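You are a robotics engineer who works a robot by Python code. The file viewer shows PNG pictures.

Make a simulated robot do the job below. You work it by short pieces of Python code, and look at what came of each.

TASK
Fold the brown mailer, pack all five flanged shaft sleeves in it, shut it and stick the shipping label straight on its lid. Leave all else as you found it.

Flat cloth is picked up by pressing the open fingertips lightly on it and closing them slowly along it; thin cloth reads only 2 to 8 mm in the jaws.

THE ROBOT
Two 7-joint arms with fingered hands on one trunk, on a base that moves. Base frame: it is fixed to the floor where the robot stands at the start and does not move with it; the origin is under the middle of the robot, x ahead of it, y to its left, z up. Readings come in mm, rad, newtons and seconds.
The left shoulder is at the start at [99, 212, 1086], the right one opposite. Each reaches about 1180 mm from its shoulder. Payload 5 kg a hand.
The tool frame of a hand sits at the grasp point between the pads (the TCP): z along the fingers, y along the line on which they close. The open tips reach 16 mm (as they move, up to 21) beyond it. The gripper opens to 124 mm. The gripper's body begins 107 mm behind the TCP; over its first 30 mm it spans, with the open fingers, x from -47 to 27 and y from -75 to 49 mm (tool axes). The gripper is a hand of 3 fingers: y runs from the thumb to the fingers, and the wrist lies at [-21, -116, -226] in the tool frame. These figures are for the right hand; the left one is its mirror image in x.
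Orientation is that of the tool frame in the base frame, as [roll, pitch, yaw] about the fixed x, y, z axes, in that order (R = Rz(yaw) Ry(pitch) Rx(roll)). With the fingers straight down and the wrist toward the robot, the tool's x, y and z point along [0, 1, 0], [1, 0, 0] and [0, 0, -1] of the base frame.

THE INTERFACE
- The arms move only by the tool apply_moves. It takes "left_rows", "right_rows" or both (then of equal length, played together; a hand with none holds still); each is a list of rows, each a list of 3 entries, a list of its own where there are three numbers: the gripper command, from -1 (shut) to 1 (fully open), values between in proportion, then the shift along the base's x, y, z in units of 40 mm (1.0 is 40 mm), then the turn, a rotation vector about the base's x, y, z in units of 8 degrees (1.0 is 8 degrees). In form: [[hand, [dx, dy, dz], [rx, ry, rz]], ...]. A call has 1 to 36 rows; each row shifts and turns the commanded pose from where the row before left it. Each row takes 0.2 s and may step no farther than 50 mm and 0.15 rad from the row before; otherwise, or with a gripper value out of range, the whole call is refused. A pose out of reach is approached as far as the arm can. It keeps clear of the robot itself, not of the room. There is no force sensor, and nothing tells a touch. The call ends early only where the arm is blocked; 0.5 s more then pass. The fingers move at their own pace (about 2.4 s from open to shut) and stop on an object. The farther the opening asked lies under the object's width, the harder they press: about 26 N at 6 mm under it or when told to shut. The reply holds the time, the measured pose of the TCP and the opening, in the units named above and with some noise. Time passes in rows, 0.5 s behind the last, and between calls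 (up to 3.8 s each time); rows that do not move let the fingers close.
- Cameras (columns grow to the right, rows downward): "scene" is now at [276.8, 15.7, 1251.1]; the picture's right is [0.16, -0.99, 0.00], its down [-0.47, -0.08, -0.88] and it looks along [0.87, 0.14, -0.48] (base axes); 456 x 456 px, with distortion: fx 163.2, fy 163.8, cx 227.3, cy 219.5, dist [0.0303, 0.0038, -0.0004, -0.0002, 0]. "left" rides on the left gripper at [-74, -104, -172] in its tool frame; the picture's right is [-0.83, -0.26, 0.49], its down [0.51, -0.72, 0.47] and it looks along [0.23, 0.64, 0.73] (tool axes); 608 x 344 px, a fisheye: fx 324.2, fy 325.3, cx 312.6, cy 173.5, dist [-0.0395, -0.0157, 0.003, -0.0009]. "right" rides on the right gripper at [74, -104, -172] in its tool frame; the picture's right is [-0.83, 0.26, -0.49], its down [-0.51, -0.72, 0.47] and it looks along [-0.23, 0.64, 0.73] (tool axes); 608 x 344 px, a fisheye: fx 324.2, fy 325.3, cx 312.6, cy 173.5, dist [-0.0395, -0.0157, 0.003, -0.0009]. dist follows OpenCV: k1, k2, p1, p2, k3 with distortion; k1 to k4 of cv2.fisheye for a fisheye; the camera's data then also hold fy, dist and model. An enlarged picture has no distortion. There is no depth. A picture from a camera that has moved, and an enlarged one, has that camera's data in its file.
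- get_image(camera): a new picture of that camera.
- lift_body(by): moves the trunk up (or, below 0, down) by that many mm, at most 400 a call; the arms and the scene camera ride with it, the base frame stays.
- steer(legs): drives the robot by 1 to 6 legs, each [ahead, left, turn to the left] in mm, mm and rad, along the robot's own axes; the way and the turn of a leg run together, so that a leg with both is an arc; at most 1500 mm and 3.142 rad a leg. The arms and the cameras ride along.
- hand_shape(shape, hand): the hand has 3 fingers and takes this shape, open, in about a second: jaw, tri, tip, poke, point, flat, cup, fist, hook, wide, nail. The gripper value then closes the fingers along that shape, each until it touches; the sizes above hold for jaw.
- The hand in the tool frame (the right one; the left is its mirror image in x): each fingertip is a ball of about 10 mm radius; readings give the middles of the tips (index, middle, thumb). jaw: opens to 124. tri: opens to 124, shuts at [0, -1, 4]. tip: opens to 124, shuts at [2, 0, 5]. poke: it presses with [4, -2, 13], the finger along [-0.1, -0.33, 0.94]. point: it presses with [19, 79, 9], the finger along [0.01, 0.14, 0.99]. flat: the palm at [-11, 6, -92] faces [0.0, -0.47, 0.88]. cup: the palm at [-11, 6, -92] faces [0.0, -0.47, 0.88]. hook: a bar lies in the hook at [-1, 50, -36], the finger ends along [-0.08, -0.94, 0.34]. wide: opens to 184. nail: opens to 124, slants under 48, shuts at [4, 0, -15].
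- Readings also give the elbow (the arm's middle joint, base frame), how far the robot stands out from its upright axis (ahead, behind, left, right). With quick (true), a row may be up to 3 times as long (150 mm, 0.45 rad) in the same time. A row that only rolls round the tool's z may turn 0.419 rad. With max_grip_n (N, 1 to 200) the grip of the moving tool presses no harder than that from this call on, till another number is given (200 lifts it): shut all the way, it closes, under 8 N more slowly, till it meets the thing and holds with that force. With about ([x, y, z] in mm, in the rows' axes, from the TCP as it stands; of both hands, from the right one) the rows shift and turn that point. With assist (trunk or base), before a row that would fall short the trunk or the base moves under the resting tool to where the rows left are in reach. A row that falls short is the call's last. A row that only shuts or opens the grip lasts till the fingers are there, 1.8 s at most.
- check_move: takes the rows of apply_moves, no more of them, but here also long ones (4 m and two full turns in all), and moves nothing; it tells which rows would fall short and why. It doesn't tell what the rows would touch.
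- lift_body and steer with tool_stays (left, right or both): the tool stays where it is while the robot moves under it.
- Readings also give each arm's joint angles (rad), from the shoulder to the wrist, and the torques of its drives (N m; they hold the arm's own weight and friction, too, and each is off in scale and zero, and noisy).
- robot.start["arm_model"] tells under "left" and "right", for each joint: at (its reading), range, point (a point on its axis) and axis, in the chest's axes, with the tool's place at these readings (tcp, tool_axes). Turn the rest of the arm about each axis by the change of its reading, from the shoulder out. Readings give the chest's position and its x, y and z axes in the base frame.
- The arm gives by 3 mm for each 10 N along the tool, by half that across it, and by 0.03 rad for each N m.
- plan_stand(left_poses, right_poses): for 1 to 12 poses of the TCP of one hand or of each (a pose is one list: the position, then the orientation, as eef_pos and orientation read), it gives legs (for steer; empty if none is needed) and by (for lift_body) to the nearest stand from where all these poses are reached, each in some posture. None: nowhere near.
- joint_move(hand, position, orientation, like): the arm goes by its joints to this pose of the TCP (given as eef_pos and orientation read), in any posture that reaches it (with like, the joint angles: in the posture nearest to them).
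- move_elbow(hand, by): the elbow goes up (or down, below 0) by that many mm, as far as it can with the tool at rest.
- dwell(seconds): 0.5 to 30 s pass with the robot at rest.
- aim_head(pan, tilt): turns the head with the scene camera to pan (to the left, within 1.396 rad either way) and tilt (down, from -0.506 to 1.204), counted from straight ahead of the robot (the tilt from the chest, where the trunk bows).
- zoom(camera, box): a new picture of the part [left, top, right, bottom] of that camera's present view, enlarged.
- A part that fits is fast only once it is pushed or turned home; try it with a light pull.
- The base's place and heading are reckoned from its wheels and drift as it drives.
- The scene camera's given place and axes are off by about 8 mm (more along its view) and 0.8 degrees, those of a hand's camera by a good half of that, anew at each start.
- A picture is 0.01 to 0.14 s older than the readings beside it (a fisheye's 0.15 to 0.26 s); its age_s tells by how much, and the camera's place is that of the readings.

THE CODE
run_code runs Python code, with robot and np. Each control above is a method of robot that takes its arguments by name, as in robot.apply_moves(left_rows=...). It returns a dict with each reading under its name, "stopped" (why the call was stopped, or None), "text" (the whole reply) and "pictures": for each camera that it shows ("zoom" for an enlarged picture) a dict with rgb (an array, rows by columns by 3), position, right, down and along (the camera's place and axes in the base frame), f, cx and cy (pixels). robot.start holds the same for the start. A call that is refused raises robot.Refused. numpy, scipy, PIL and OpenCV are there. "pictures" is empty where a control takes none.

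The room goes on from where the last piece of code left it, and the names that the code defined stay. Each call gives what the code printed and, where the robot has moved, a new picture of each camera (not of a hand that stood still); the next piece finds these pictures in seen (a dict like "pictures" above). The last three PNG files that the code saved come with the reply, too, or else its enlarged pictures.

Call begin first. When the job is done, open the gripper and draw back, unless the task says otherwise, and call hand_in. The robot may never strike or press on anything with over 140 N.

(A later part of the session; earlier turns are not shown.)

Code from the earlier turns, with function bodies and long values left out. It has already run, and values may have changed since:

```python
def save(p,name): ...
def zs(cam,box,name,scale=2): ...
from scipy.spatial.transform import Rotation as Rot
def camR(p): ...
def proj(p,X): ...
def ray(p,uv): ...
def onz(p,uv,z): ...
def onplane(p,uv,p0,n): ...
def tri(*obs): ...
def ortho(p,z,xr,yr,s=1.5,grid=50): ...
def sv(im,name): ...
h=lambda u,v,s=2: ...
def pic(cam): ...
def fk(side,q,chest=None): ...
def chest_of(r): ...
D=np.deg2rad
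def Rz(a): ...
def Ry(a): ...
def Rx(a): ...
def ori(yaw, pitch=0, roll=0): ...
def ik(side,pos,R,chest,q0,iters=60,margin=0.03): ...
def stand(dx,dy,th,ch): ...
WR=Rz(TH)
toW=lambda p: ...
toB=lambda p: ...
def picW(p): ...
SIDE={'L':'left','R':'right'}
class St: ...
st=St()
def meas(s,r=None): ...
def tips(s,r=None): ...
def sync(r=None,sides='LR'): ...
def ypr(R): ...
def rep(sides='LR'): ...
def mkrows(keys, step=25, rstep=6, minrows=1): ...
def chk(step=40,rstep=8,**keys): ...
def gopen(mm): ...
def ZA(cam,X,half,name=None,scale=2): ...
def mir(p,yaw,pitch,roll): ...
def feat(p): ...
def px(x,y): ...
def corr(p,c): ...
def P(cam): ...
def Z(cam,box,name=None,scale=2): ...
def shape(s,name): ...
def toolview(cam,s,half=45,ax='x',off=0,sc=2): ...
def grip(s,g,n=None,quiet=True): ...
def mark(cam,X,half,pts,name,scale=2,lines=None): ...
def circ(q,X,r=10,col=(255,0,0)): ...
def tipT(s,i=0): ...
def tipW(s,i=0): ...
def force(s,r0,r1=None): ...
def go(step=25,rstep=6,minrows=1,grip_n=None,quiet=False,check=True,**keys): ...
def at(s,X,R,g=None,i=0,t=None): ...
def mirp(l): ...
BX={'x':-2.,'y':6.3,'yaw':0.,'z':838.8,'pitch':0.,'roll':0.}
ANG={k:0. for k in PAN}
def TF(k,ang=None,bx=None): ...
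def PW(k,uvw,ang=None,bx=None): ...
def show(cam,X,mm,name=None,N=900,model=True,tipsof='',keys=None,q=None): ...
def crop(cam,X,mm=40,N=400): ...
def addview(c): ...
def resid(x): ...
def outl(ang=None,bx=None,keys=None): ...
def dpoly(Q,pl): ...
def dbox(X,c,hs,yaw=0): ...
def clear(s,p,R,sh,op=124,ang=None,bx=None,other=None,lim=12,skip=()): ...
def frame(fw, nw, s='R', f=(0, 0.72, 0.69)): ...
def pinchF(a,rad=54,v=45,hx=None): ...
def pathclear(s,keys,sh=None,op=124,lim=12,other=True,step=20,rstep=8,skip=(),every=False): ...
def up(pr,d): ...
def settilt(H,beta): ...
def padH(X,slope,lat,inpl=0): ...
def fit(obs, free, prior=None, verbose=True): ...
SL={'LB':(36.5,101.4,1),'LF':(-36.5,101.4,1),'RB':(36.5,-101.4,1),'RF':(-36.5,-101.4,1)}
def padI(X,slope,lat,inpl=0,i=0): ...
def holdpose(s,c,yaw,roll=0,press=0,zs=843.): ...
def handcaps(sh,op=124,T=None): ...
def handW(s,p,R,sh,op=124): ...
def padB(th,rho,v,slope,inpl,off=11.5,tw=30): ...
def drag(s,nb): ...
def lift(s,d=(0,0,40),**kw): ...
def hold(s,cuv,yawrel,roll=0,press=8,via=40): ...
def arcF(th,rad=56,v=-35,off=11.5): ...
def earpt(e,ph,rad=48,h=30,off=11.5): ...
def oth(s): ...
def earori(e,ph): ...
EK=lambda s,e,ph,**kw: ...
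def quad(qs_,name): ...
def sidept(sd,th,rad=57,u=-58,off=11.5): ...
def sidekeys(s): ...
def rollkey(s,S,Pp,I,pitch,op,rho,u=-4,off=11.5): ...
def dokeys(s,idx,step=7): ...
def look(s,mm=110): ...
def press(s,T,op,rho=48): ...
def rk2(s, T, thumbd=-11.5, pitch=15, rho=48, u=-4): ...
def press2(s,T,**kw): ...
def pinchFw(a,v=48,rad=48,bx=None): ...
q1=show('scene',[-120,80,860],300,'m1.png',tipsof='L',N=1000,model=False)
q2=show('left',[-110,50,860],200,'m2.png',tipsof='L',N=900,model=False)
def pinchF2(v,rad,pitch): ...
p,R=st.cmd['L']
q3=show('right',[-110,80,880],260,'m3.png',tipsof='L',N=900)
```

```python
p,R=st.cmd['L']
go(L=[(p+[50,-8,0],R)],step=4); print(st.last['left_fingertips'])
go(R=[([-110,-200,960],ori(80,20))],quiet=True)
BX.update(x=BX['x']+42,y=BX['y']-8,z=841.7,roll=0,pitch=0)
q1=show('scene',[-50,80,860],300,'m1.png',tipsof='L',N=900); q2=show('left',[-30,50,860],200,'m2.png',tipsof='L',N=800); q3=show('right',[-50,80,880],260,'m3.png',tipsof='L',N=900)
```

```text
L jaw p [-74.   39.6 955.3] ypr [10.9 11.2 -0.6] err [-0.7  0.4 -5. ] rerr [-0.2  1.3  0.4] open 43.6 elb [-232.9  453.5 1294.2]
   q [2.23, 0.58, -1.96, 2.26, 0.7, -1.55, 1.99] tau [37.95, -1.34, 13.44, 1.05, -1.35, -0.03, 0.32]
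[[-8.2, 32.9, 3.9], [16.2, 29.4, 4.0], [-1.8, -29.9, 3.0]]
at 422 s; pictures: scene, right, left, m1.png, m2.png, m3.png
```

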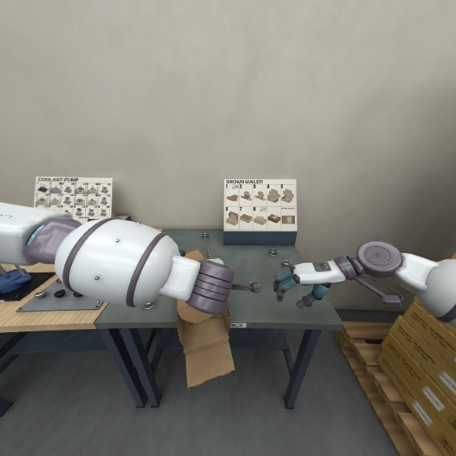

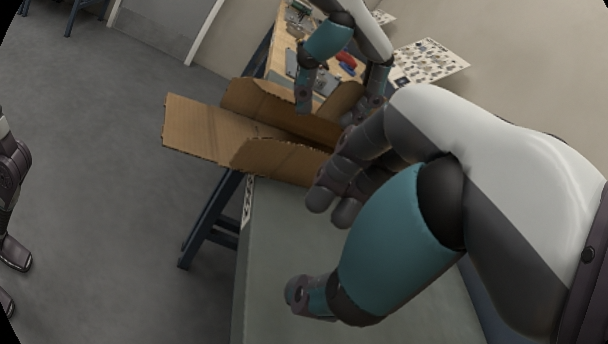

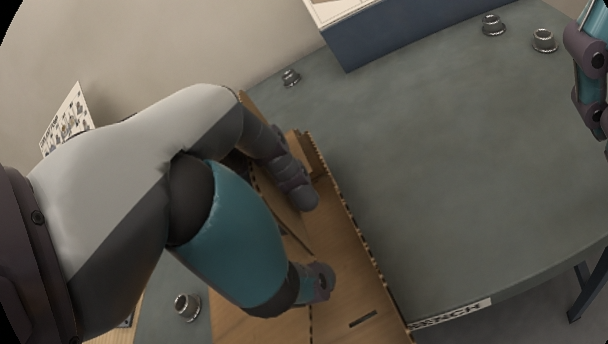

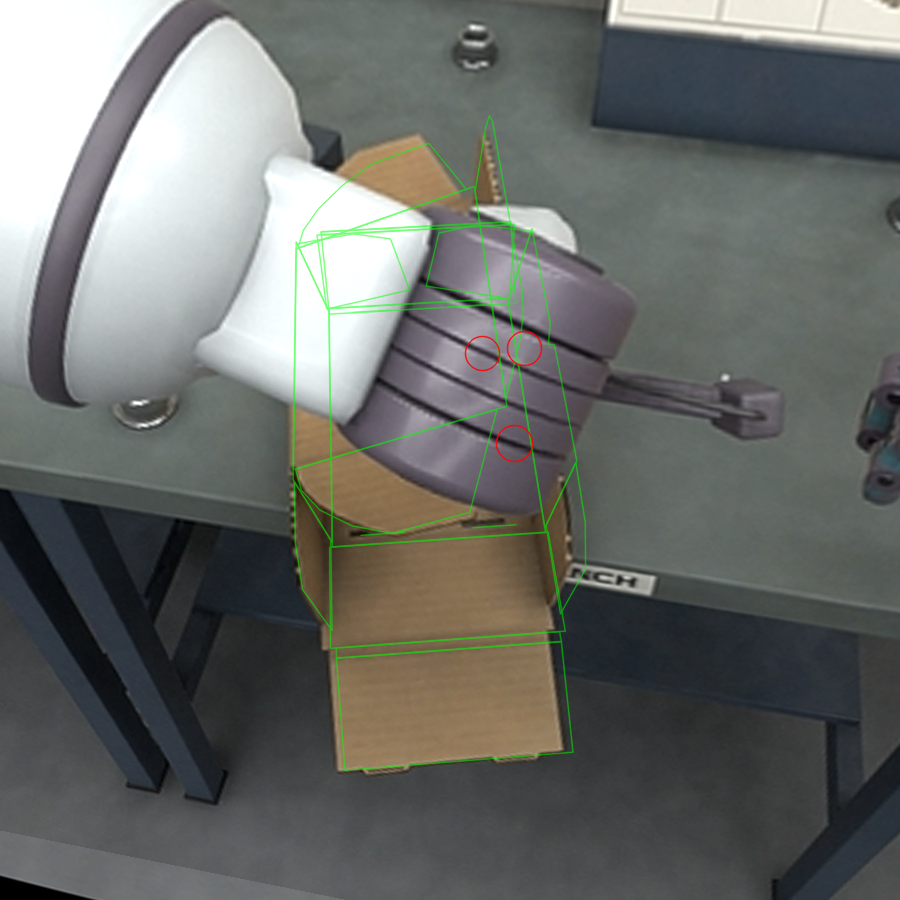

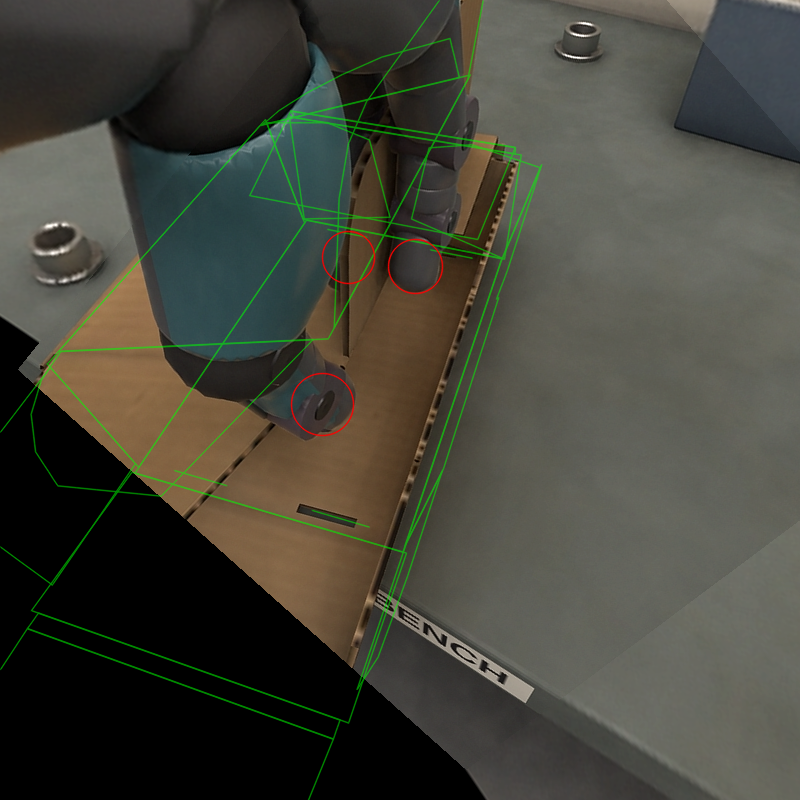

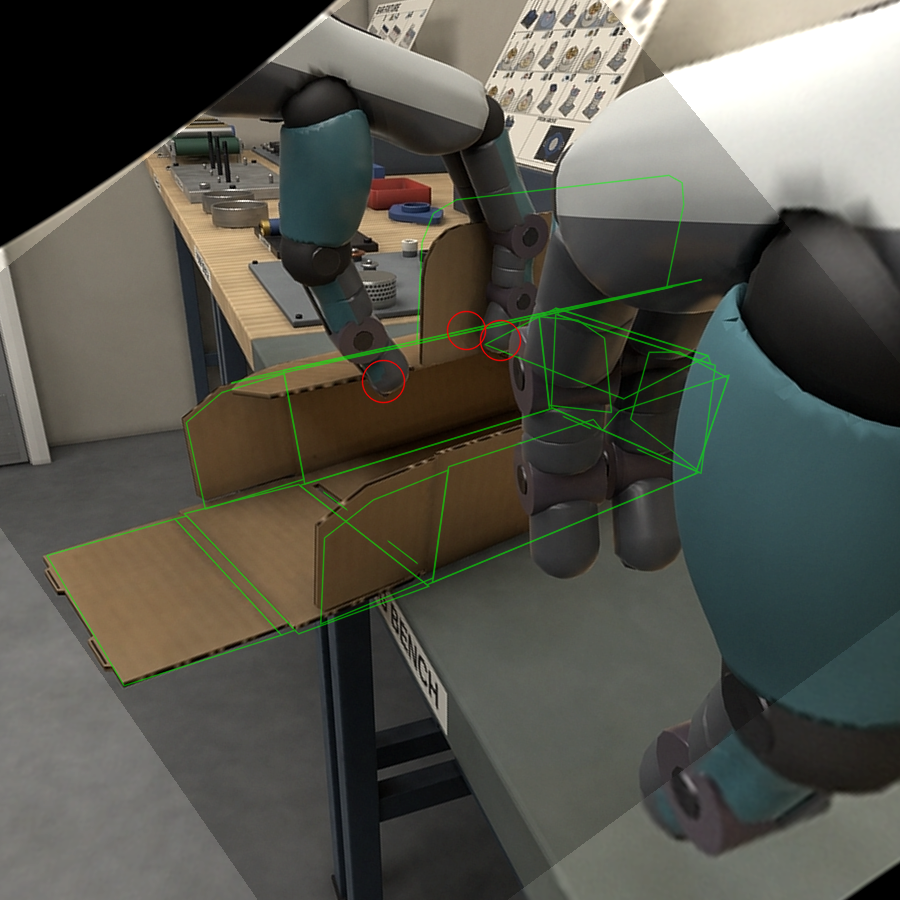

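```python
ANG.update(F=84,lid=92,T=-75,SL=0)
fit([(q2,'base',SL['LF'],(327,516)),(q2,'F',(-142,-104.7),(516,161)),(q3,'IL',(-63.4,258.5),(123,683)),(q3,'IL',(63.4,258.5),(44,556)),(q3,'eFL',(-124.8,169.6),(316,524)),(q3,'eBL',(124.8,169.6),(182,420)),
(q1,'IL',(-63.4,258.5),(562,751)),(q1,'IL',(63.4,258.5),(338,771)),(q1,'SL',(70.8,181.9),(323,649)),(q1,'DR',(247.7,-160.7),(418,135)),(q3,'DL',(247.7,160.7),(270,396)),(q1,'DL',(247.7,160.7),(469,515)),(q3,'T',(326,92),(423,262)),(q3,'T',(277,92),(421,366))],['x','y','yaw','F','B','lid','T'])
def gate(s,keys,allow=(),thr=2,lim=20,**kw):
    rows,poses=mkrows({s:keys},10,4); sh=st.last[SIDE[s]+'_shape']; o='L' if s=='R' else 'R'; worst={}
    for i,(p,R,g) in enumerate(poses[s]):
        for w in clear(s,p,R,sh,(g+1)*62,other=oth(o),lim=lim).split():
            k,d=w.rsplit(':',1); k0=k.split('/')[0].split(':')[0]
            if k0 not in worst or float(d)<worst[k0][0]: worst[k0]=(float(d),k,i)
    print(s,len(poses[s]),'close:',' '.join('%s:%.0f@%d'%(k,d,i) for d,k,i in sorted(worst.values())))
    bad=[k for k,v in worst.items() if v[0]<thr and k not in allow]
    if bad: raise RuntimeError('path touches '+str(bad))
def sgo(s,keys,allow=(),thr=2,quiet=True,**kw):
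    gate(s,keys,allow,thr); return go(**{s:keys},quiet=quiet,**kw)
for v in (-10,0):
    for pi in (25,35):
        p,R=pinchF2(v,54,pi); print(v,pi,p,clear('R',p,R,'jaw',32,other=oth('L'),lim=22),'||',clear('R',p-R[:,2]*45,R,'jaw',32,other=oth('L'),lim=22))
for v in (140,):
    for pi in (6,20):
        p,R=pinchF2(v,42,pi); print(v,pi,p,clear('R',p,R,'jaw',32,other=oth('L'),lim=22),'||',clear('R',p-R[:,2]*45,R,'jaw',32,other=oth('L'),lim=22))
```

```text
{'x': -5.5, 'y': 114.3, 'yaw': 106.3, 'F': 81.9, 'B': 80.4, 'lid': 83.6, 'T': -69.2} res [ 3.2  2.9  4.   4.3  1.6  1.5  1.3  2.4  2.4 11.1  3.5  0.2  1.   4.1]
-10 25 [ 26.1  41.9 898.8] T/mi0:-13 lid/mi1:-10 IR/mi2:-2 F/ix2:13 || T/mi0:-7 lid/mi2:9 F/mi2:22
-10 35 [ 26.3  41.3 898.4] T/mi0:-10 lid/mi1:-9 IR/mi2:-2 F/ix2:12 || T/mi0:12 lid/mi2:20 F/mi2:21
0 25 [ 16.6  39.1 898.8] T/mi0:-13 lid/mi1:-10 IR/mi2:8 F/ix2:13 other:mi1/ix0:19 || T/mi0:-7 lid/mi2:9 other:ix0/ix0:19 F/mi2:22
0 35 [ 16.7  38.5 898.4] T/mi0:-10 lid/mi1:-9 IR/mi2:8 F/ix2:12 other:ix1/ix0:20 || T/mi0:12 lid/mi2:20 F/mi2:21
140 6 [-118.6    2.5  887.2] other:th0/palm:-26 DL/mi0:-11 T/palm:8 lid/mi0:11 eFL/ix2:14 F/mi2:21 || other:th0/palm:-32 DL/mi1:-8 lid/mi1:14 eFL/th2:20 T/mi1:21
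140 20 [-118.4    1.6  887. ] other:th1/mi0:-15 DL/mi0:-9 lid/mi0:12 eFL/ix2:14 T/mi0:16 F/mi2:21 || other:th2/mi1:-18 DL/mi1:9 lid/mi1:15 eFL/mi2:15 T/mi0:17 F/mi2:19
at 422 s; pictures: none, as the robot has not moved
```

```python
def lidroot(a): return PW('lid',(276,0),dict(ANG,lid=a))
p,R=st.cmd['L']; l0=ANG['lid']; r0_=lidroot(l0)
go(L=[(p+lidroot(l0-d)-r0_+[0,0,3],R) for d in (10,20,32)],step=5); print(st.last['left_fingertips'])
ANG.update(lid=l0-32,T=ANG['T']+32)
q1=show('scene',[-20,80,880],280,'m1.png',tipsof='L',N=900); q2=show('left',[-10,70,870],170,'m2.png',tipsof='L',N=800); q3=show('right',[-50,80,900],230,'m3.png',tipsof='L',N=900)
```

```text
L jaw p [ -85.3   79.5 1022. ] ypr [10.8 11.2 -0.6] err [-1.   2.7 -3.9] rerr [-0.3  1.3  0.3] open 40.1 elb [-273.1  499.5 1331.6]
   q [2.29, 0.7, -1.9, 2.33, 0.78, -1.54, 1.91] tau [36.77, -1.62, 13.14, 0.31, -1.39, -0.04, 0.35]
[[-9.3, 29.6, 6.2], [15.3, 31.2, 4.9], [-0.2, -33.1, 3.8]]
at 426 s; pictures: scene, left, m1.png, m2.png, m3.png
```

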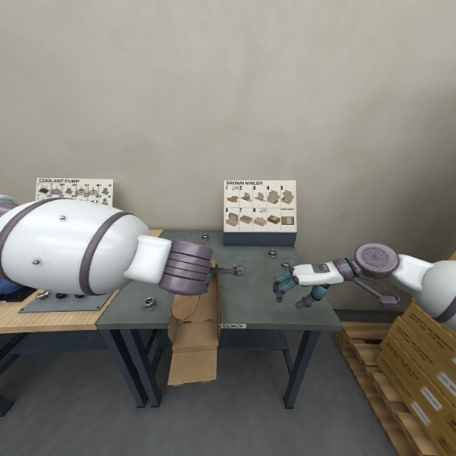

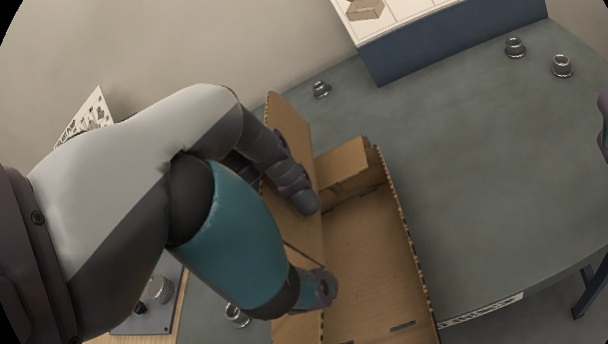

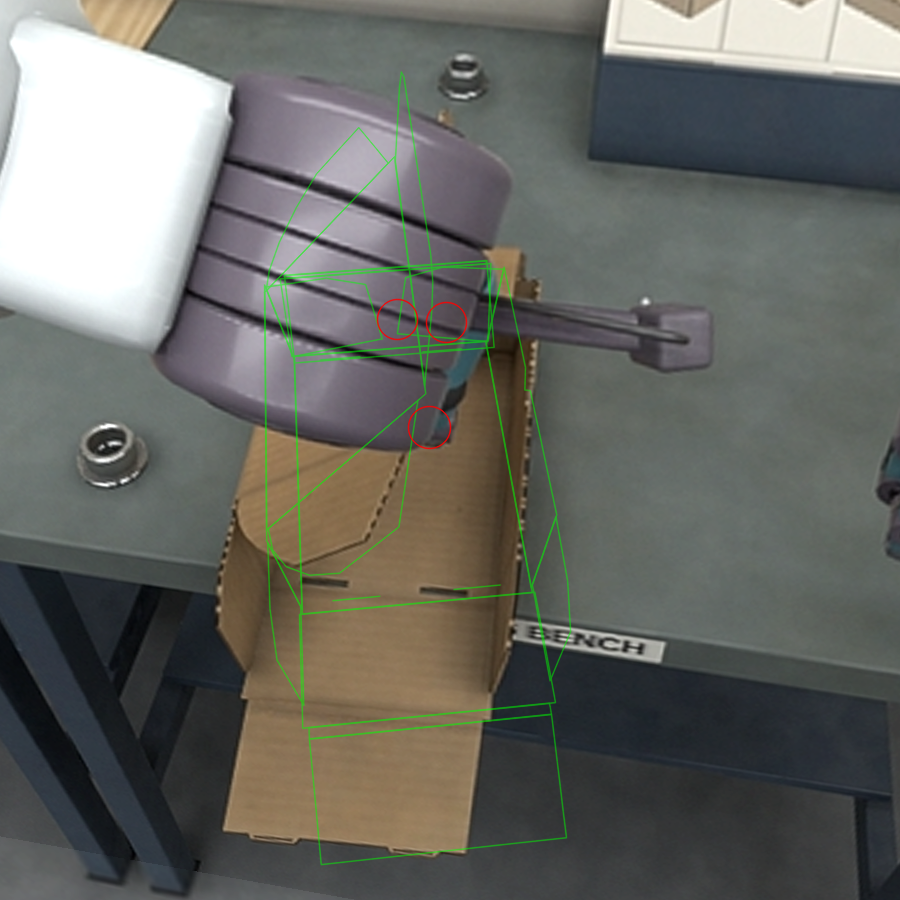

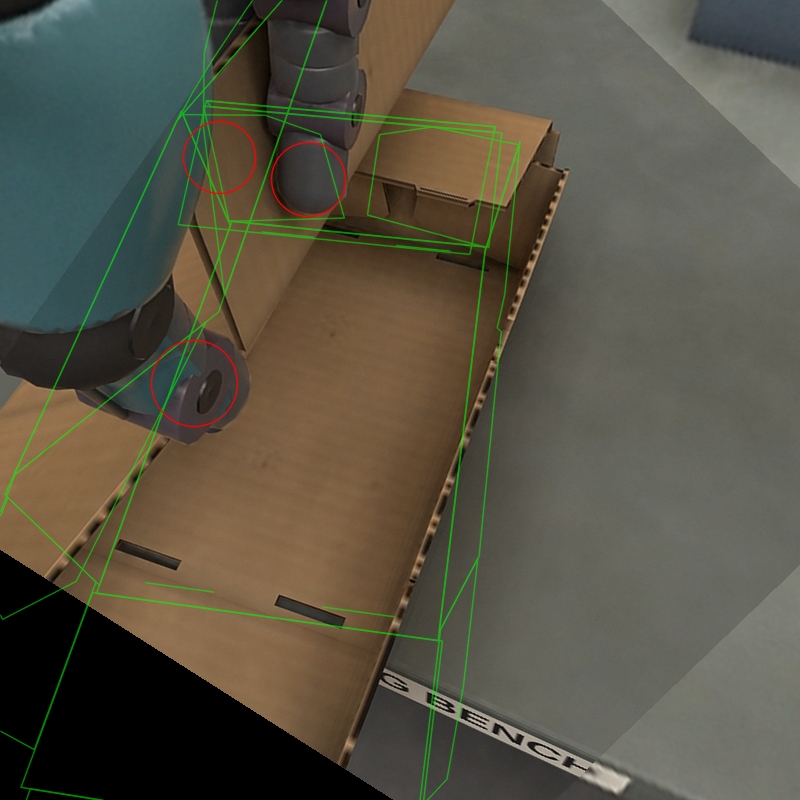

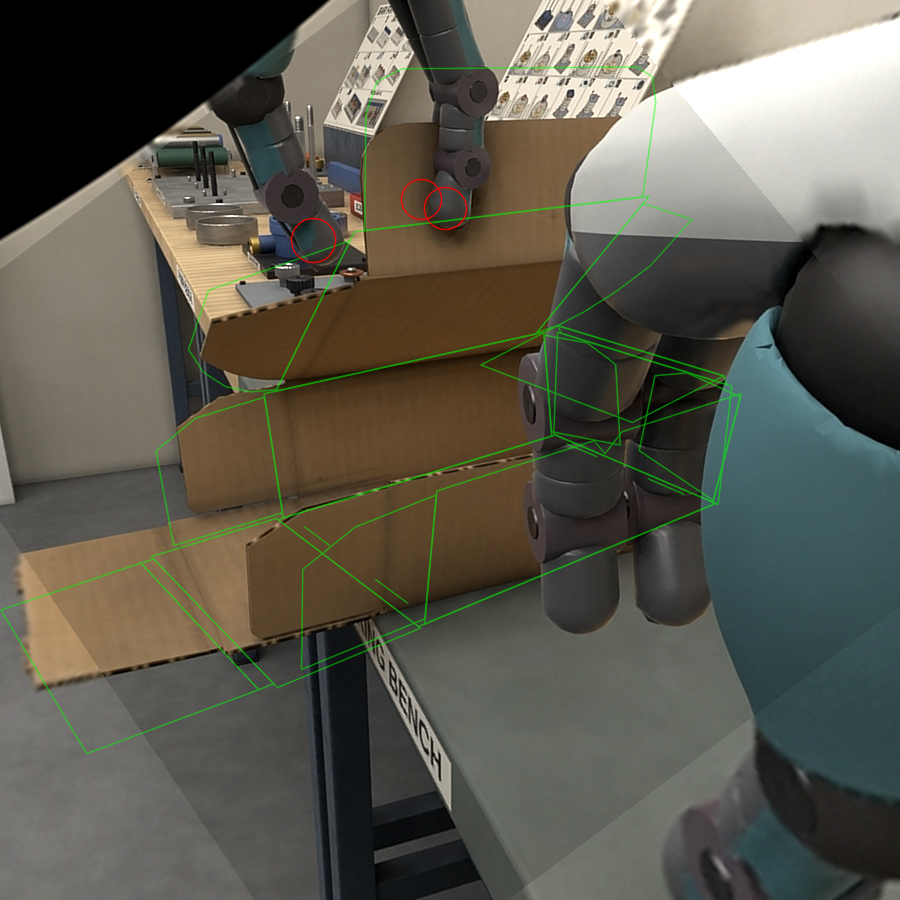

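```python
fit([(q2,'base',SL['LF'],(310,611)),(q2,'base',SL['LB'],(148,555)),(q2,'base',SL['RF'],(462,262)),(q2,'F',(-142,-104.7),(566,172)),(q3,'eFL',(-124.8,169.6),(247,545)),(q3,'eBL',(124.8,169.6),(180,427)),(q1,'base',SL['LF'],(443,592)),(q1,'base',SL['LB'],(325,582)),
(q1,'IL',(-63.4,258.5),(465,854)),(q1,'IL',(63.4,258.5),(223,830)),(q3,'DL',(247.7,160.7),(211,321)),(q1,'DL',(247.7,160.7),(366,541)),(q3,'T',(326,92),(366,150)),(q3,'T',(277,92),(370,277)),(q2,'IR',(-63.4,-258.5),(505,207)),(q2,'SR',(-70.8,-181.9),(558,133)),(q2,'IR',(-67.3,-188.7),(551,121))],['x','y','z','yaw','pitch','roll','F','B','lid','T','SR','PR','IR'])
for v in (0,15):
    for pi in (12,22):
        p,R=pinchF2(v,50,pi); print(v,pi,p,clear('R',p,R,'jaw',36,other=oth('L'),lim=22),'||',clear('R',p-R[:,2]*45,R,'jaw',36,other=oth('L'),lim=22))
```

```text
{'x': -0.6, 'y': 114.0, 'z': 839.3, 'yaw': 94.4, 'pitch': 0.4, 'roll': 0.0, 'F': 80.9, 'B': 84.1, 'lid': 58.3, 'T': -53.9, 'SR': 72.4, 'PR': 28.3, 'IR': 74.5} res [1.3 1.6 0.3 1.2 0.6 1.5 0.7 0.8 0.6 1.2 2.3 2.1 4.7 2.3 0.4 0.3 0.8]
0 12 [  5.5  36.7 893. ] lid/mi0:5 T/mi0:5 F/ix2:16 || lid/mi0:-9 T/mi0:-9
0 22 [  5.5  36.1 892.8] lid/mi0:15 T/mi0:15 F/ix2:16 || T/mi0:10 lid/mi0:10 F/mi2:20
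15 12 [ -9.5  35.6 893. ] lid/mi0:5 T/mi0:5 F/ix2:16 || lid/mi0:-9 T/mi0:-9 other:ix1/ix0:19
15 22 [ -9.5  34.9 892.8] lid/mi0:15 T/mi0:15 F/ix2:16 || T/mi0:10 lid/mi0:10 F/ix2:20
at 426 s; pictures: none, as the robot has not moved
```

```python
BX.update(z=841.7,pitch=0,roll=0)
p,R=pinchF2(0,50,22)
sgo('R',[(p-R[:,2]*50+[-10,-70,10],R,gopen(36)),(p-R[:,2]*48+[0,-4,0],R),(p,R)],step=12)
grip('R',-1,n=15,quiet=False)
lift('L',(0,0,25),step=5); lift('L',(0,0,50),step=8); print(st.last['left_fingertips'])
q1=show('scene',[-20,80,880],280,'m1.png',tipsof='LR',N=900); q2=show('left',[-10,90,900],190,'m2.png',tipsof='L',N=800)
```

```text
R 31 close: T/mi0:8@27 lid/mi0:8@27 F/ix2:10@27
0.7 [[8.2, 8.7, 4.1], [-16.3, 7.6, 5.0], [0.0, -10.2, 2.9]] None
[[-9.0, 30.3, 4.9], [16.1, 30.1, 4.1], [-0.2, -33.1, 3.8]]
at 438 s; pictures: scene, right, left, m1.png, m2.png
```

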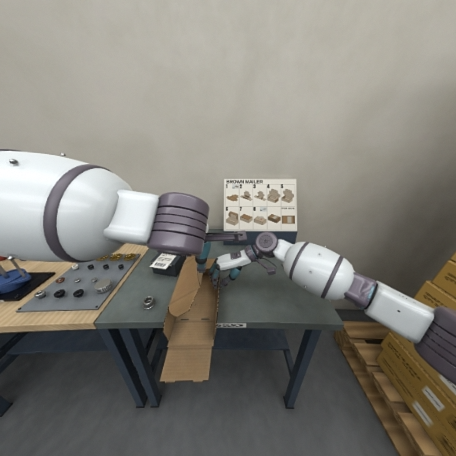

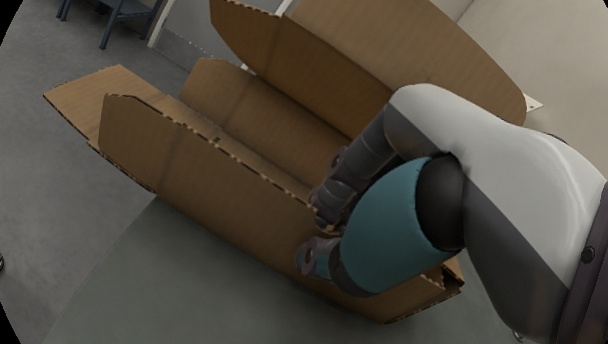

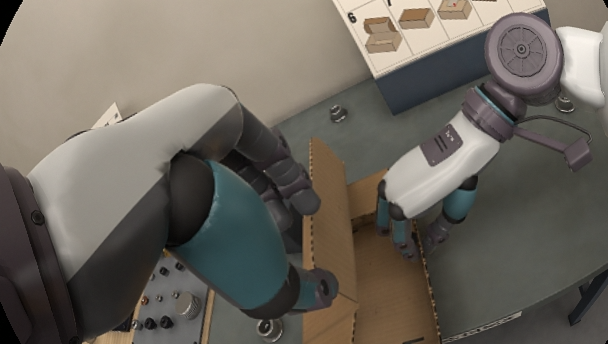

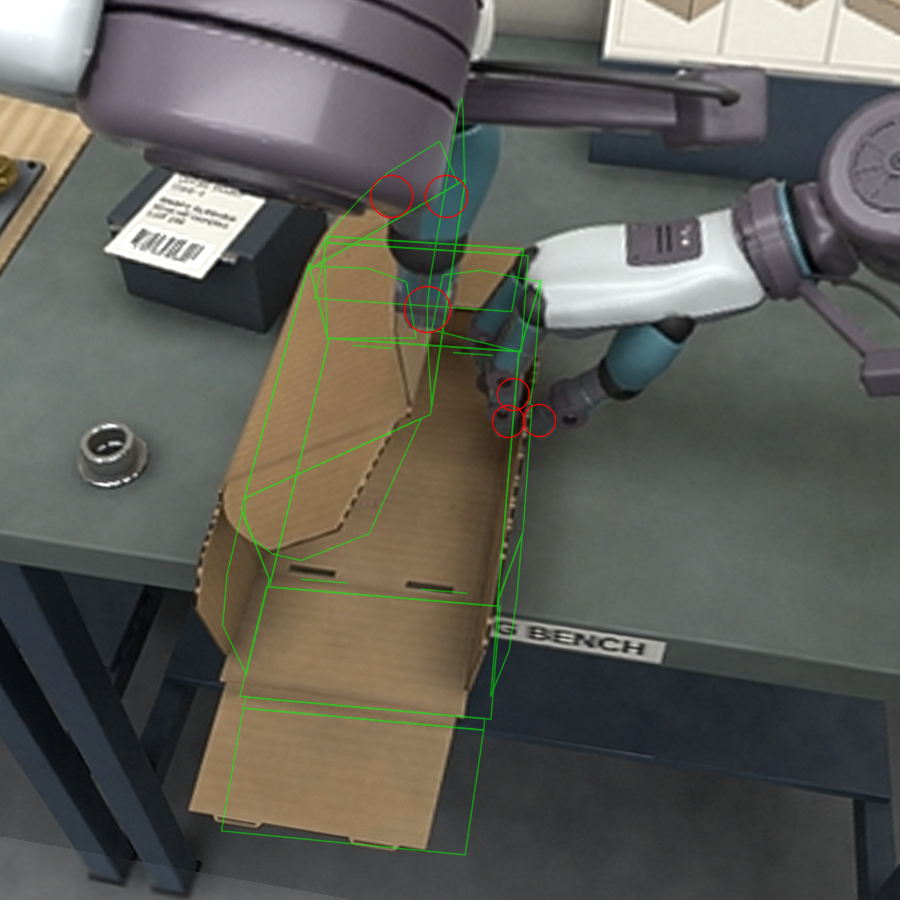

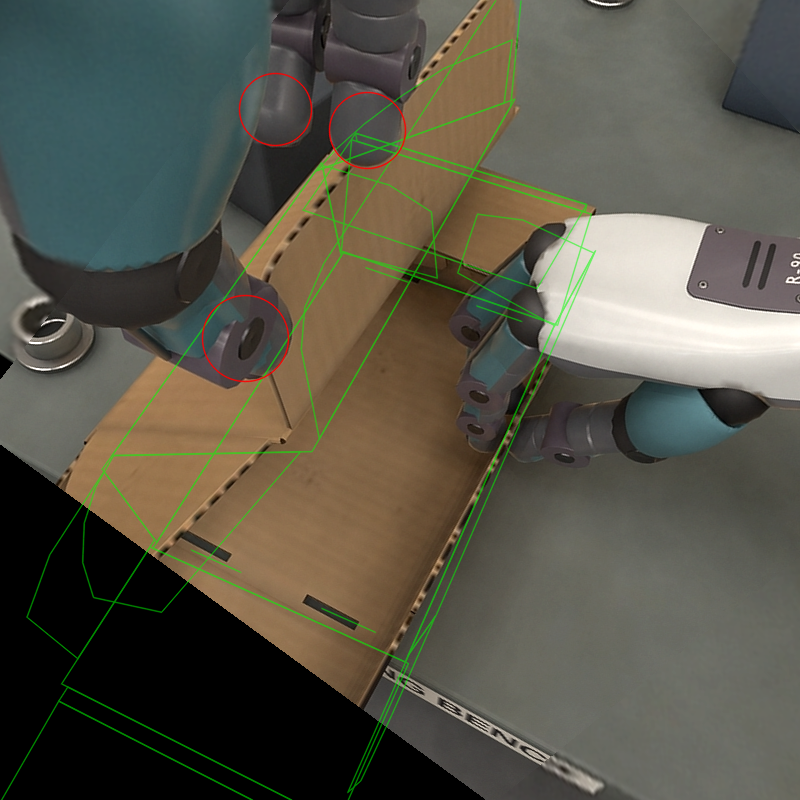

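```python
fit([(q2,'base',SL['LF'],(331,613)),(q2,'base',SL['LB'],(204,545)),(q1,'base',SL['LF'],(430,586)),(q1,'base',SL['LB'],(312,571)),(q1,'IL',(-63.4,258.5),(427,848)),(q1,'IL',(63.4,258.5),(189,808)),(q1,'DL',(247.7,160.7),(339,531)),(q1,'lid',(276,97.3),(408,416)),(q2,'lid',(276,97.3),(285,440)),(q2,'lid',(276,-97.3),(517,112))],['x','y','yaw','B','lid'])
lift('L',(0,10,50))
sgo('L',[([-120,260,1120],ori(-10,10))])
def dragpath(s,nbs,step=10,rstep=3):
    R1,t1=TF('base'); p,R=st.cmd[s]; K=[]
    for nb in nbs:
        R2,t2=TF('base',bx=dict(BX,**nb)); Rd=R2@R1.T; K.append((t2+Rd@(p-t1),Rd@R))
    go(**{s:K},step=step,rstep=rstep); BX.update(nbs[-1])
y0=BX['yaw']
dragpath('R',[dict(x=-5,y=40,yaw=y0-5),dict(x=-10,y=-15,yaw=y0-15)]+[dict(x=-10-i*4,y=-15,yaw=y0-15-(y0-15)*i/5) for i in range(1,6)])
q1=show('scene',[-20,0,880],300,'m1.png',tipsof='LR',N=900); q2=show('left',[-20,40,900],200,'m2.png',tipsof='R',N=800)
```

```text
{'x': 3.1, 'y': 116.4, 'yaw': 90.6, 'B': 79.0, 'lid': 66.3} res [2.  1.9 0.9 0.4 1.3 1.5 0.9 0.9 1.2 1.3]
L 18 close: 
R jaw p [-108.1  -12.2  893.5] ypr [ 4.  21.9  0.1] err [ 2.6  4.4 -1.3] rerr [0.1 0.1 0.2] open 0.2 elb [-392.6 -454.3  910.7]
   q [1.09, 0.61, -1.06, 2.36, -0.07, -1.58, 1.12] tau [27.39, 6.33, 12.5, 10.32, -1.75, 0.86, 0.06]
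at 451 s; pictures: scene, right, left, m1.png, m2.png
```

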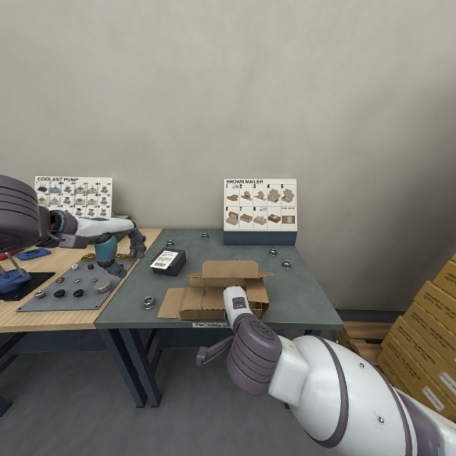

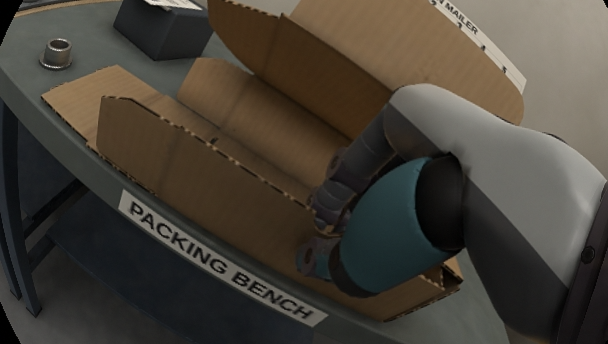

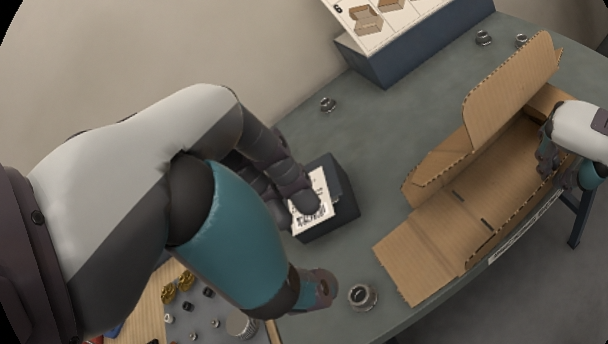

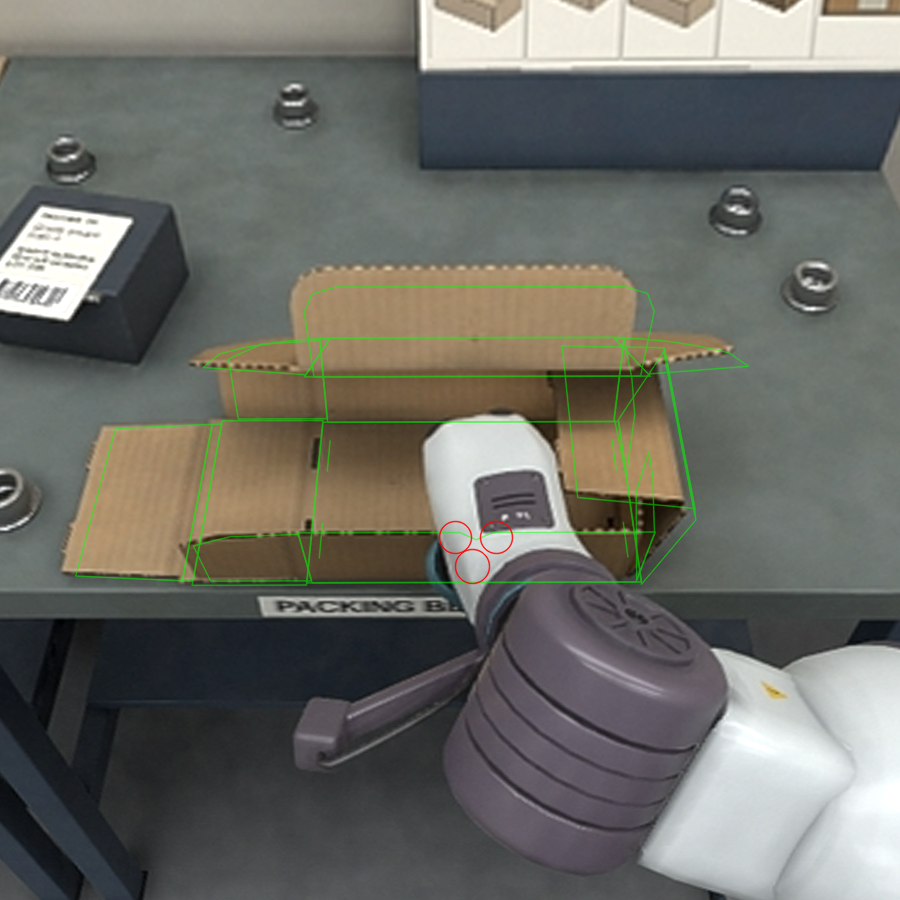

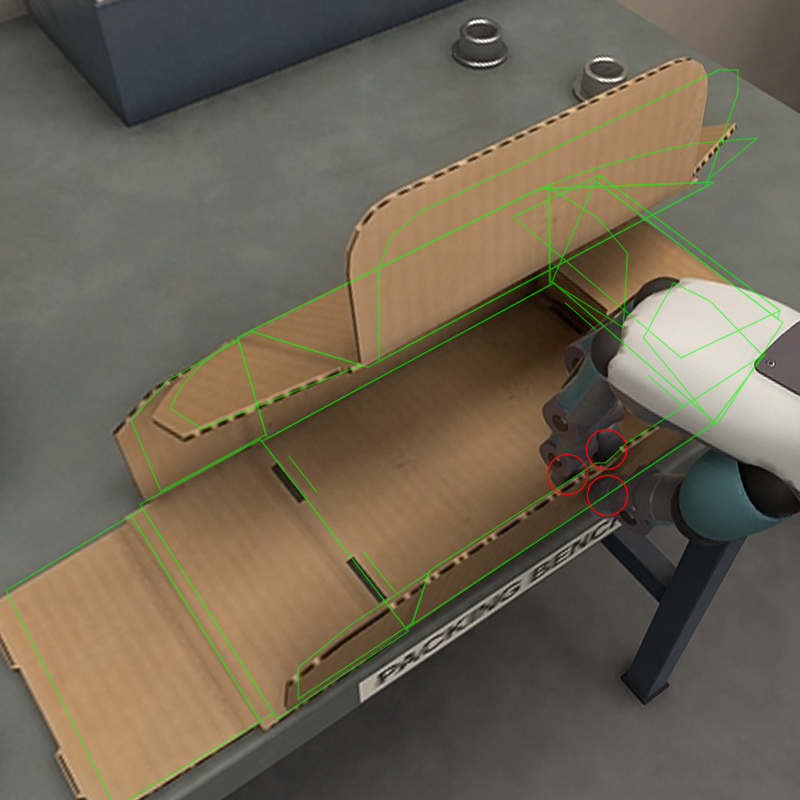

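```python
fit([(q2,'base',SL['LF'],(365,579)),(q2,'base',SL['LB'],(288,483)),(q2,'base',SL['RB'],(568,318)),(q1,'base',SL['LB'],(316,453)),(q1,'IL',(-63.4,258.5),(62,573)),(q1,'IL',(63.4,258.5),(103,427)),(q1,'DL',(247.7,160.7),(190,363)),(q2,'DL',(247.7,160.7),(186,438)),(q2,'lid',(276,97.3),(355,368)),(q1,'lid',(276,97.3),(297,368)),(q2,'eBL',(124.8,169.6),(114,433)),(q2,'eFL',(-124.8,169.6),(290,676)),(q1,'eFL',(-124.8,169.6),(186,546)),(q2,'T',(344,74),(388,196)),(q1,'T',(344,74),(318,269)),(q1,'DR',(247.7,-160.7),(733,349)),(q2,'DR',(247.7,-160.7),(735,126))],['x','y','yaw','B','lid','T','F','DR'])
def straddle(lam,Bang=88,op=90,v=100,rhoF=60,offF=11.5,offT=11.5,bx=None):
    a=dict(ANG,B=Bang,lid=lam); Fp=PW('B',(69.1+rhoF,v,-offF),a,bx); Rb=TF('base',bx=bx)[0]
    tf=np.array([16,10+61.5*op/124,4.8]); tt=np.array([0,-11-61*op/124,3.]); L_=np.linalg.norm((tf-tt)[:2])
    rs=np.arange(20,134,.25); Ts=PW('lid',np.c_[142+rs,np.full(len(rs),v),np.full(len(rs),offT)],a,bx); i=np.abs(np.linalg.norm(Ts-Fp,axis=1)-L_).argmin(); Tp=Ts[i]
    z=-Rb[:,1]; d=(Fp-Tp)/np.linalg.norm(Fp-Tp); dt=np.r_[(tf-tt)[:2]/L_,0]; zt=np.array([0,0,1.])
    R=np.c_[d,z,np.cross(d,z)]@np.c_[dt,zt,np.cross(dt,zt)].T
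    return (Fp-R@tf,R,gopen(op)),a,rs[i]
bx2=dict(BX,y=-110); ch=chest_of(st.last); q=st.last['left_joint angles']
for lam in (55,40,20,0,-20,-40):
    (p,R,g),a,rl=straddle(lam,bx=bx2); q,e=ik('left',toB(p),WR@R,ch,q,iters=300)
    print(lam,rl,p,'ik %.1f'%e,np.round(q,1),clear('L',p,R,'jaw',90,ang=a,bx=bx2,lim=15))
for rad,pi in ((13,8),(17,18),(19,24)):
    R=TF('base')[0]@ori(0,pi); p=PW('F',(-69.1-rad,-5,0),dict(ANG,F=88))-R@[0,0,4.]; print(rad,pi,clear('R',p,R,'jaw',3,ang=dict(ANG,F=88),lim=15),'||',clear('R',p,R,'jaw',25,ang=dict(ANG,F=88),lim=15))
```

```text
{'x': -27.0, 'y': -7.5, 'yaw': 1.0, 'B': 80.5, 'lid': 63.4, 'T': -59.5, 'F': 79.9, 'DR': -4.1} res [1.4 2.2 1.8 0.9 3.6 1.9 0.8 2.2 2.1 3.7 1.9 1.8 2.3 0.6 2.1 1.1 1.9]
55 94.0 [ 11.1  -4.5 938.7] ik 0.0 [ 1.4  0.9 -1.4  1.9  0.8 -0.1  2.2] DL/th0:-12 B/mi2:0 lid/th2:1 eBL/mi2:1
40 93.25 [ 20.4  -4.4 947.2] ik 0.1 [ 1.7  0.9 -1.7  1.9  1.1 -0.1  2.3] DL/th0:-12 B/mi2:0 lid/th2:1 eBL/mi2:1
20 93.5 [ 35.2  -4.1 955. ] ik 0.0 [ 1.9  0.8 -1.8  1.8  1.9 -0.3  1.8] DL/th0:-12 B/mi2:0 lid/th2:1 eBL/mi2:1
0 95.75 [ 52.1  -3.9 958.2] ik 0.0 [ 1.9  0.8 -1.7  1.7  2.1 -0.5  1.9] DL/th0:-12 eBL/mi0:-1 B/mi2:0 lid/th2:1
-20 99.5 [ 69.7  -3.6 956. ] ik 0.2 [ 1.9  0.7 -1.7  1.5  2.3 -0.8  2. ] DL/th0:-12 eBL/mi0:-4 B/mi2:0 lid/th2:1
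-40 104.75 [ 86.7  -3.3 947.8] ik 0.1 [ 1.9  0.6 -1.7  1.3  2.5 -1.   2.1] DL/th0:-12 eBL/mi0:-9 B/mi2:-2 lid/th2:1
13 8 F/mi2:-4 base/ix2:1 table/th2:4 || base/mi2:4 table/mi2:7 F/ix2:11
17 18 F/mi2:-4 table/th2:6 base/th2:6 || table/th2:7 F/ix2:10 base/mi2:11
19 24 F/mi2:-4 base/th2:7 table/th2:7 || table/th2:6 F/ix2:9 base/th2:12
at 451 s; pictures: none, as the robot has not moved
```

```python
dragpath('R',[dict(x=-20,y=-112,yaw=0)],step=10)
grip('R',gopen(26))
R=TF('base')[0]@ori(0,12); p=PW('F',(-69.1-15,-5,0),dict(ANG,F=84))-R@[0,0,4.]
sgo('R',[(PW('F',(-69.1-40,-5,0))-R@[0,0,4.],ori(0,16)),(p,R)],step=6,rstep=2)
grip('R',-1,n=25,quiet=False)
q1=show('scene',[-20,-60,880],260,'m1.png',tipsof='LR',N=900); q2=show('left',[-20,-60,900],200,'m2.png',tipsof='R',N=800)
```

```text
R jaw p [-102.2 -116.2  892.6] ypr [ 3.2 21.9  0.3] err [ 1.7  3.5 -2.2] rerr [0.3 0.1 0.3] open 0.2 elb [-452.9 -550.5  963.3]
   q [1.03, 0.86, -0.95, 2.4, 0.04, -1.41, 1.15] tau [24.12, 14.29, 13.07, 10.21, -1.76, 0.73, 0.0]
R 5 close: table/th2:4@4 F/ix2:7@0 base/mi2:7@4 T/mi0:15@1 lid/mi0:15@1
1.0 [[8.6, 0.7, 2.3], [-15.0, 1.6, 3.0], [0.2, -17.3, 3.8]] None
at 459 s; pictures: scene, right, m1.png, m2.png
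```

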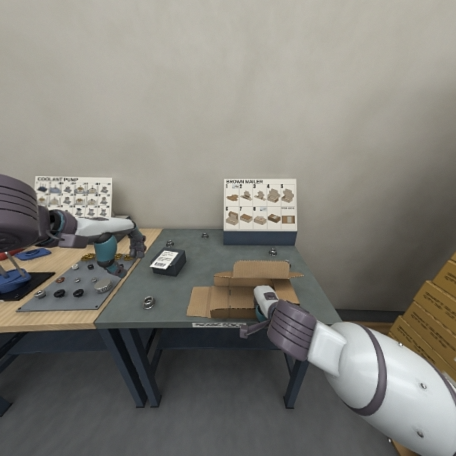

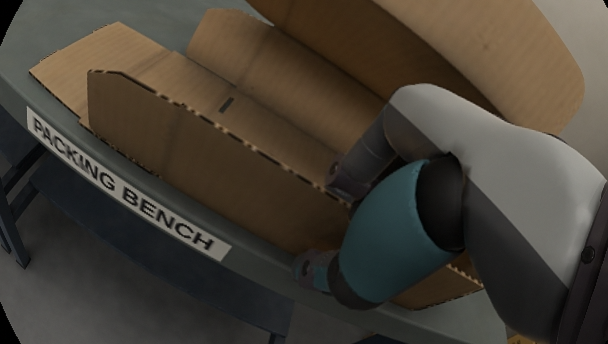

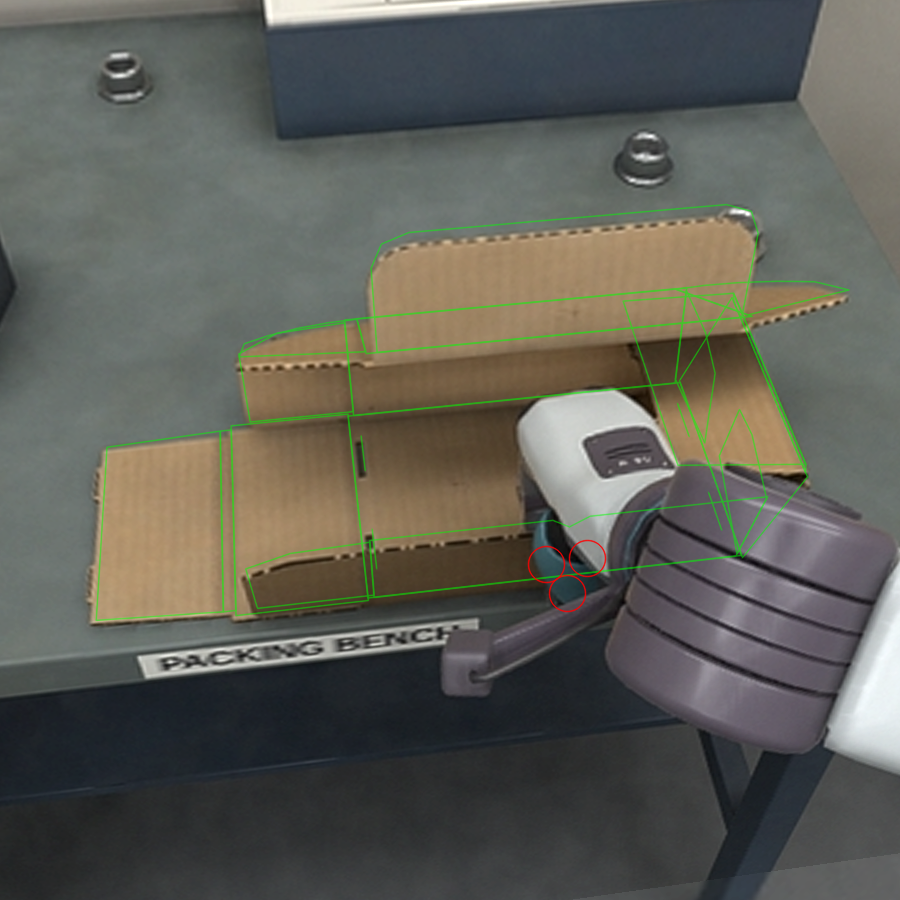

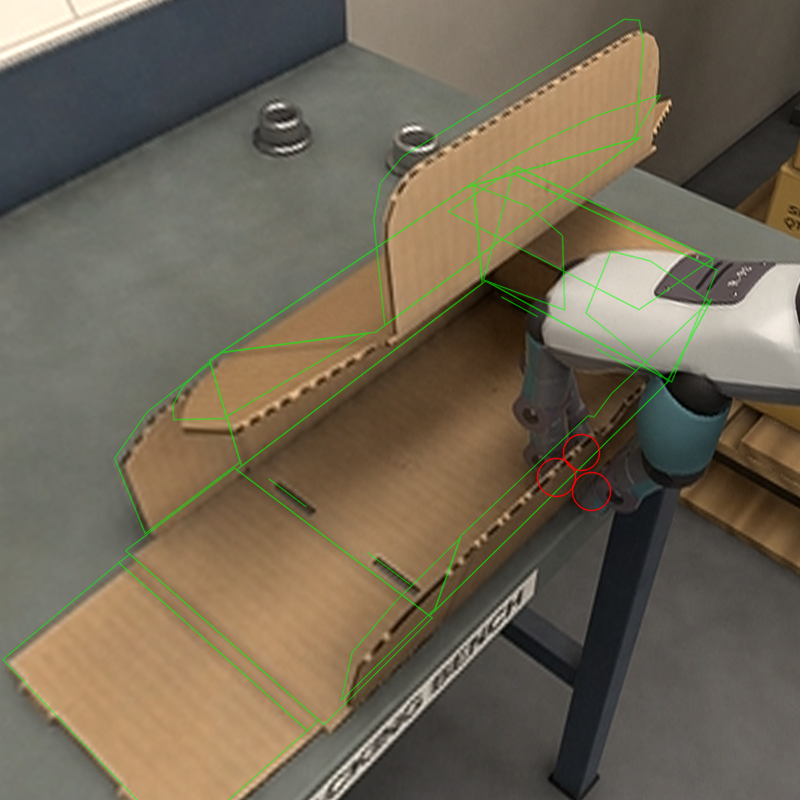

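```python
rep()
fit([(q2,'base',SL['LF'],(396,577)),(q2,'base',SL['LB'],(294,498)),(q1,'base',SL['LB'],(361,460)),(q1,'IL',(-63.4,258.5),(90,625)),(q1,'IL',(63.4,258.5),(104,452)),(q1,'DL',(247.7,160.7),(238,367)),(q2,'DL',(247.7,160.7),(234,431)),(q2,'lid',(276,97.3),(388,340)),(q1,'lid',(276,97.3),(368,364)),(q2,'eBL',(124.8,169.6),(119,459)),(q1,'eFL',(-124.8,169.6),(251,577)),(q2,'T',(344,74),(418,166)),(q1,'T',(344,74),(402,245)),(q1,'DR',(247.7,-160.7),(848,298)),(q2,'DR',(247.7,-160.7),(671,101))],['x','y','yaw','B','lid','T','F','DR'])
def straddle(lam,Bang=88,op=90,v=100,rhoF=60,offF=11.5,offT=11.5,tw=7):
    a=dict(ANG,B=Bang,lid=lam); Fp=PW('B',(69.1+rhoF,v,-offF),a); Rb=TF('base')[0]
    tf=np.array([16,10+61.5*op/124,4.8]); tt=np.array([0,-11-61*op/124,3.]); L_=np.linalg.norm((tf-tt)[:2])
    rs=np.arange(20,134,.25); Ts=PW('lid',np.c_[142+rs,np.full(len(rs),v),np.full(len(rs),offT)],a); i=np.abs(np.linalg.norm(Ts-Fp,axis=1)-L_).argmin(); Tp=Ts[i]
    z=-Rb[:,1]; d=(Fp-Tp)/np.linalg.norm(Fp-Tp); dt=np.r_[(tf-tt)[:2]/L_,0]; zt=np.array([0,0,1.])
    R=np.c_[d,z,np.cross(d,z)]@np.c_[dt,zt,np.cross(dt,zt)].T
    R=Rot.from_rotvec(d*D(tw)).as_matrix()@R
    return (Fp-R@tf,R,gopen(op)),a,rs[i]
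for tw in (-7,0,7):
    (p,R,g),a,rl=straddle(20,tw=tw); print(tw,clear('L',p,R,'jaw',90,ang=a,lim=15))
for tw in (-7,7):
    (p,R,g),a,rl=straddle(ANG['lid'],Bang=ANG['B'],offF=22,offT=24,tw=tw); print('pre',tw,p,ypr(R),clear('L',p,R,'jaw',90,other=oth('R'),lim=25))
```

```text
L jaw p [-122.9  262.  1118.2] ypr [-9.6  9.1 -0.4] err [-2.9  2.  -1.8] rerr [-0.2  1.   0.3] open 40.5 elb [-513.4  676.4 1286.8]
   q [2.47, 1.33, -1.78, 2.4, 1.12, -1.14, 1.02] tau [24.43, -9.7, 13.76, -1.79, -1.0, 1.26, 0.36]
R jaw p [ -90.3 -113.7  857.2] ypr [-0.1 11.8  0.3] err [ 1.2  3.3 -3.3] rerr [ 0.3  0.2 -0.1] open 1.0 elb [-427.4 -528.3  956.4]
   q [1.07, 0.8, -0.94, 2.31, 0.2, -1.49, 1.13] tau [30.29, 12.86, 17.0, 8.93, -2.97, 1.6, 0.22]
{'x': -25.5, 'y': -111.3, 'yaw': -0.2, 'B': 80.9, 'lid': 63.7, 'T': -59.3, 'F': 79.4, 'DR': -4.6} res [1.2 0.7 1.1 2.5 0.9 0.3 1.2 1.3 1.3 2.5 3.9 0.9 2.8 1.9 0.9]
-7 eBL/mi0:-6 DL/th0:-5 B/mi2:0 lid/th2:1
0 DL/th0:-12 B/mi2:0 lid/th2:1 eBL/mi2:1
7 DL/th0:-15 B/mi2:0 lid/th2:0 eBL/mi2:1
pre -7 [ 26.6  -5.7 927. ] [ 114.2 -112.4  -73. ] DL/th0:7 B/mi2:11 eBL/ix0:11 lid/th2:13 table/wrist:21
pre 7 [ 27.1  -7.6 928.1] [ 65.5 -67.6 -73. ] DL/th0:-9 B/mi2:11 eBL/mi2:11 lid/th2:12
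at 459 s; pictures: none, as the robot has not moved
```

```python
pre,_,_=straddle(ANG['lid'],Bang=ANG['B'],offF=22,offT=30,tw=-4)
Rn=st.cmd['L'][1]; rv=Rot.from_matrix(pre[1]@Rn.T).as_rotvec(); print(np.rad2deg(rv))
mid=lambda f:Rot.from_rotvec(rv*f).as_matrix()@Rn
k=[([-60,200,1100],mid(.3),gopen(90)),([-10,150,1060],mid(.7)),(pre[0]+[0,110,60],pre[1]),(pre[0]+[0,90,8],pre[1])]
gate('L',k+[pre],lim=30); _=chk(L=k+[pre],step=45,rstep=8)
```

```text
[-92.7  25.1   9.9]
L 45 close: DL/th0:9@44 eBL/mi2:10@38 B/mi2:11@43 lid/mi2:14@44 S1/wrist:17@37 table/wrist:22@44 IL/palm:30@44
every row is in reach
left fingertips at the last pose, as now bent (base frame): [[855.0, -7.0, 923.0], [850.0, -10.0, 899.0], [794.0, -21.0, 928.0]]
at 459 s; pictures: scene
```

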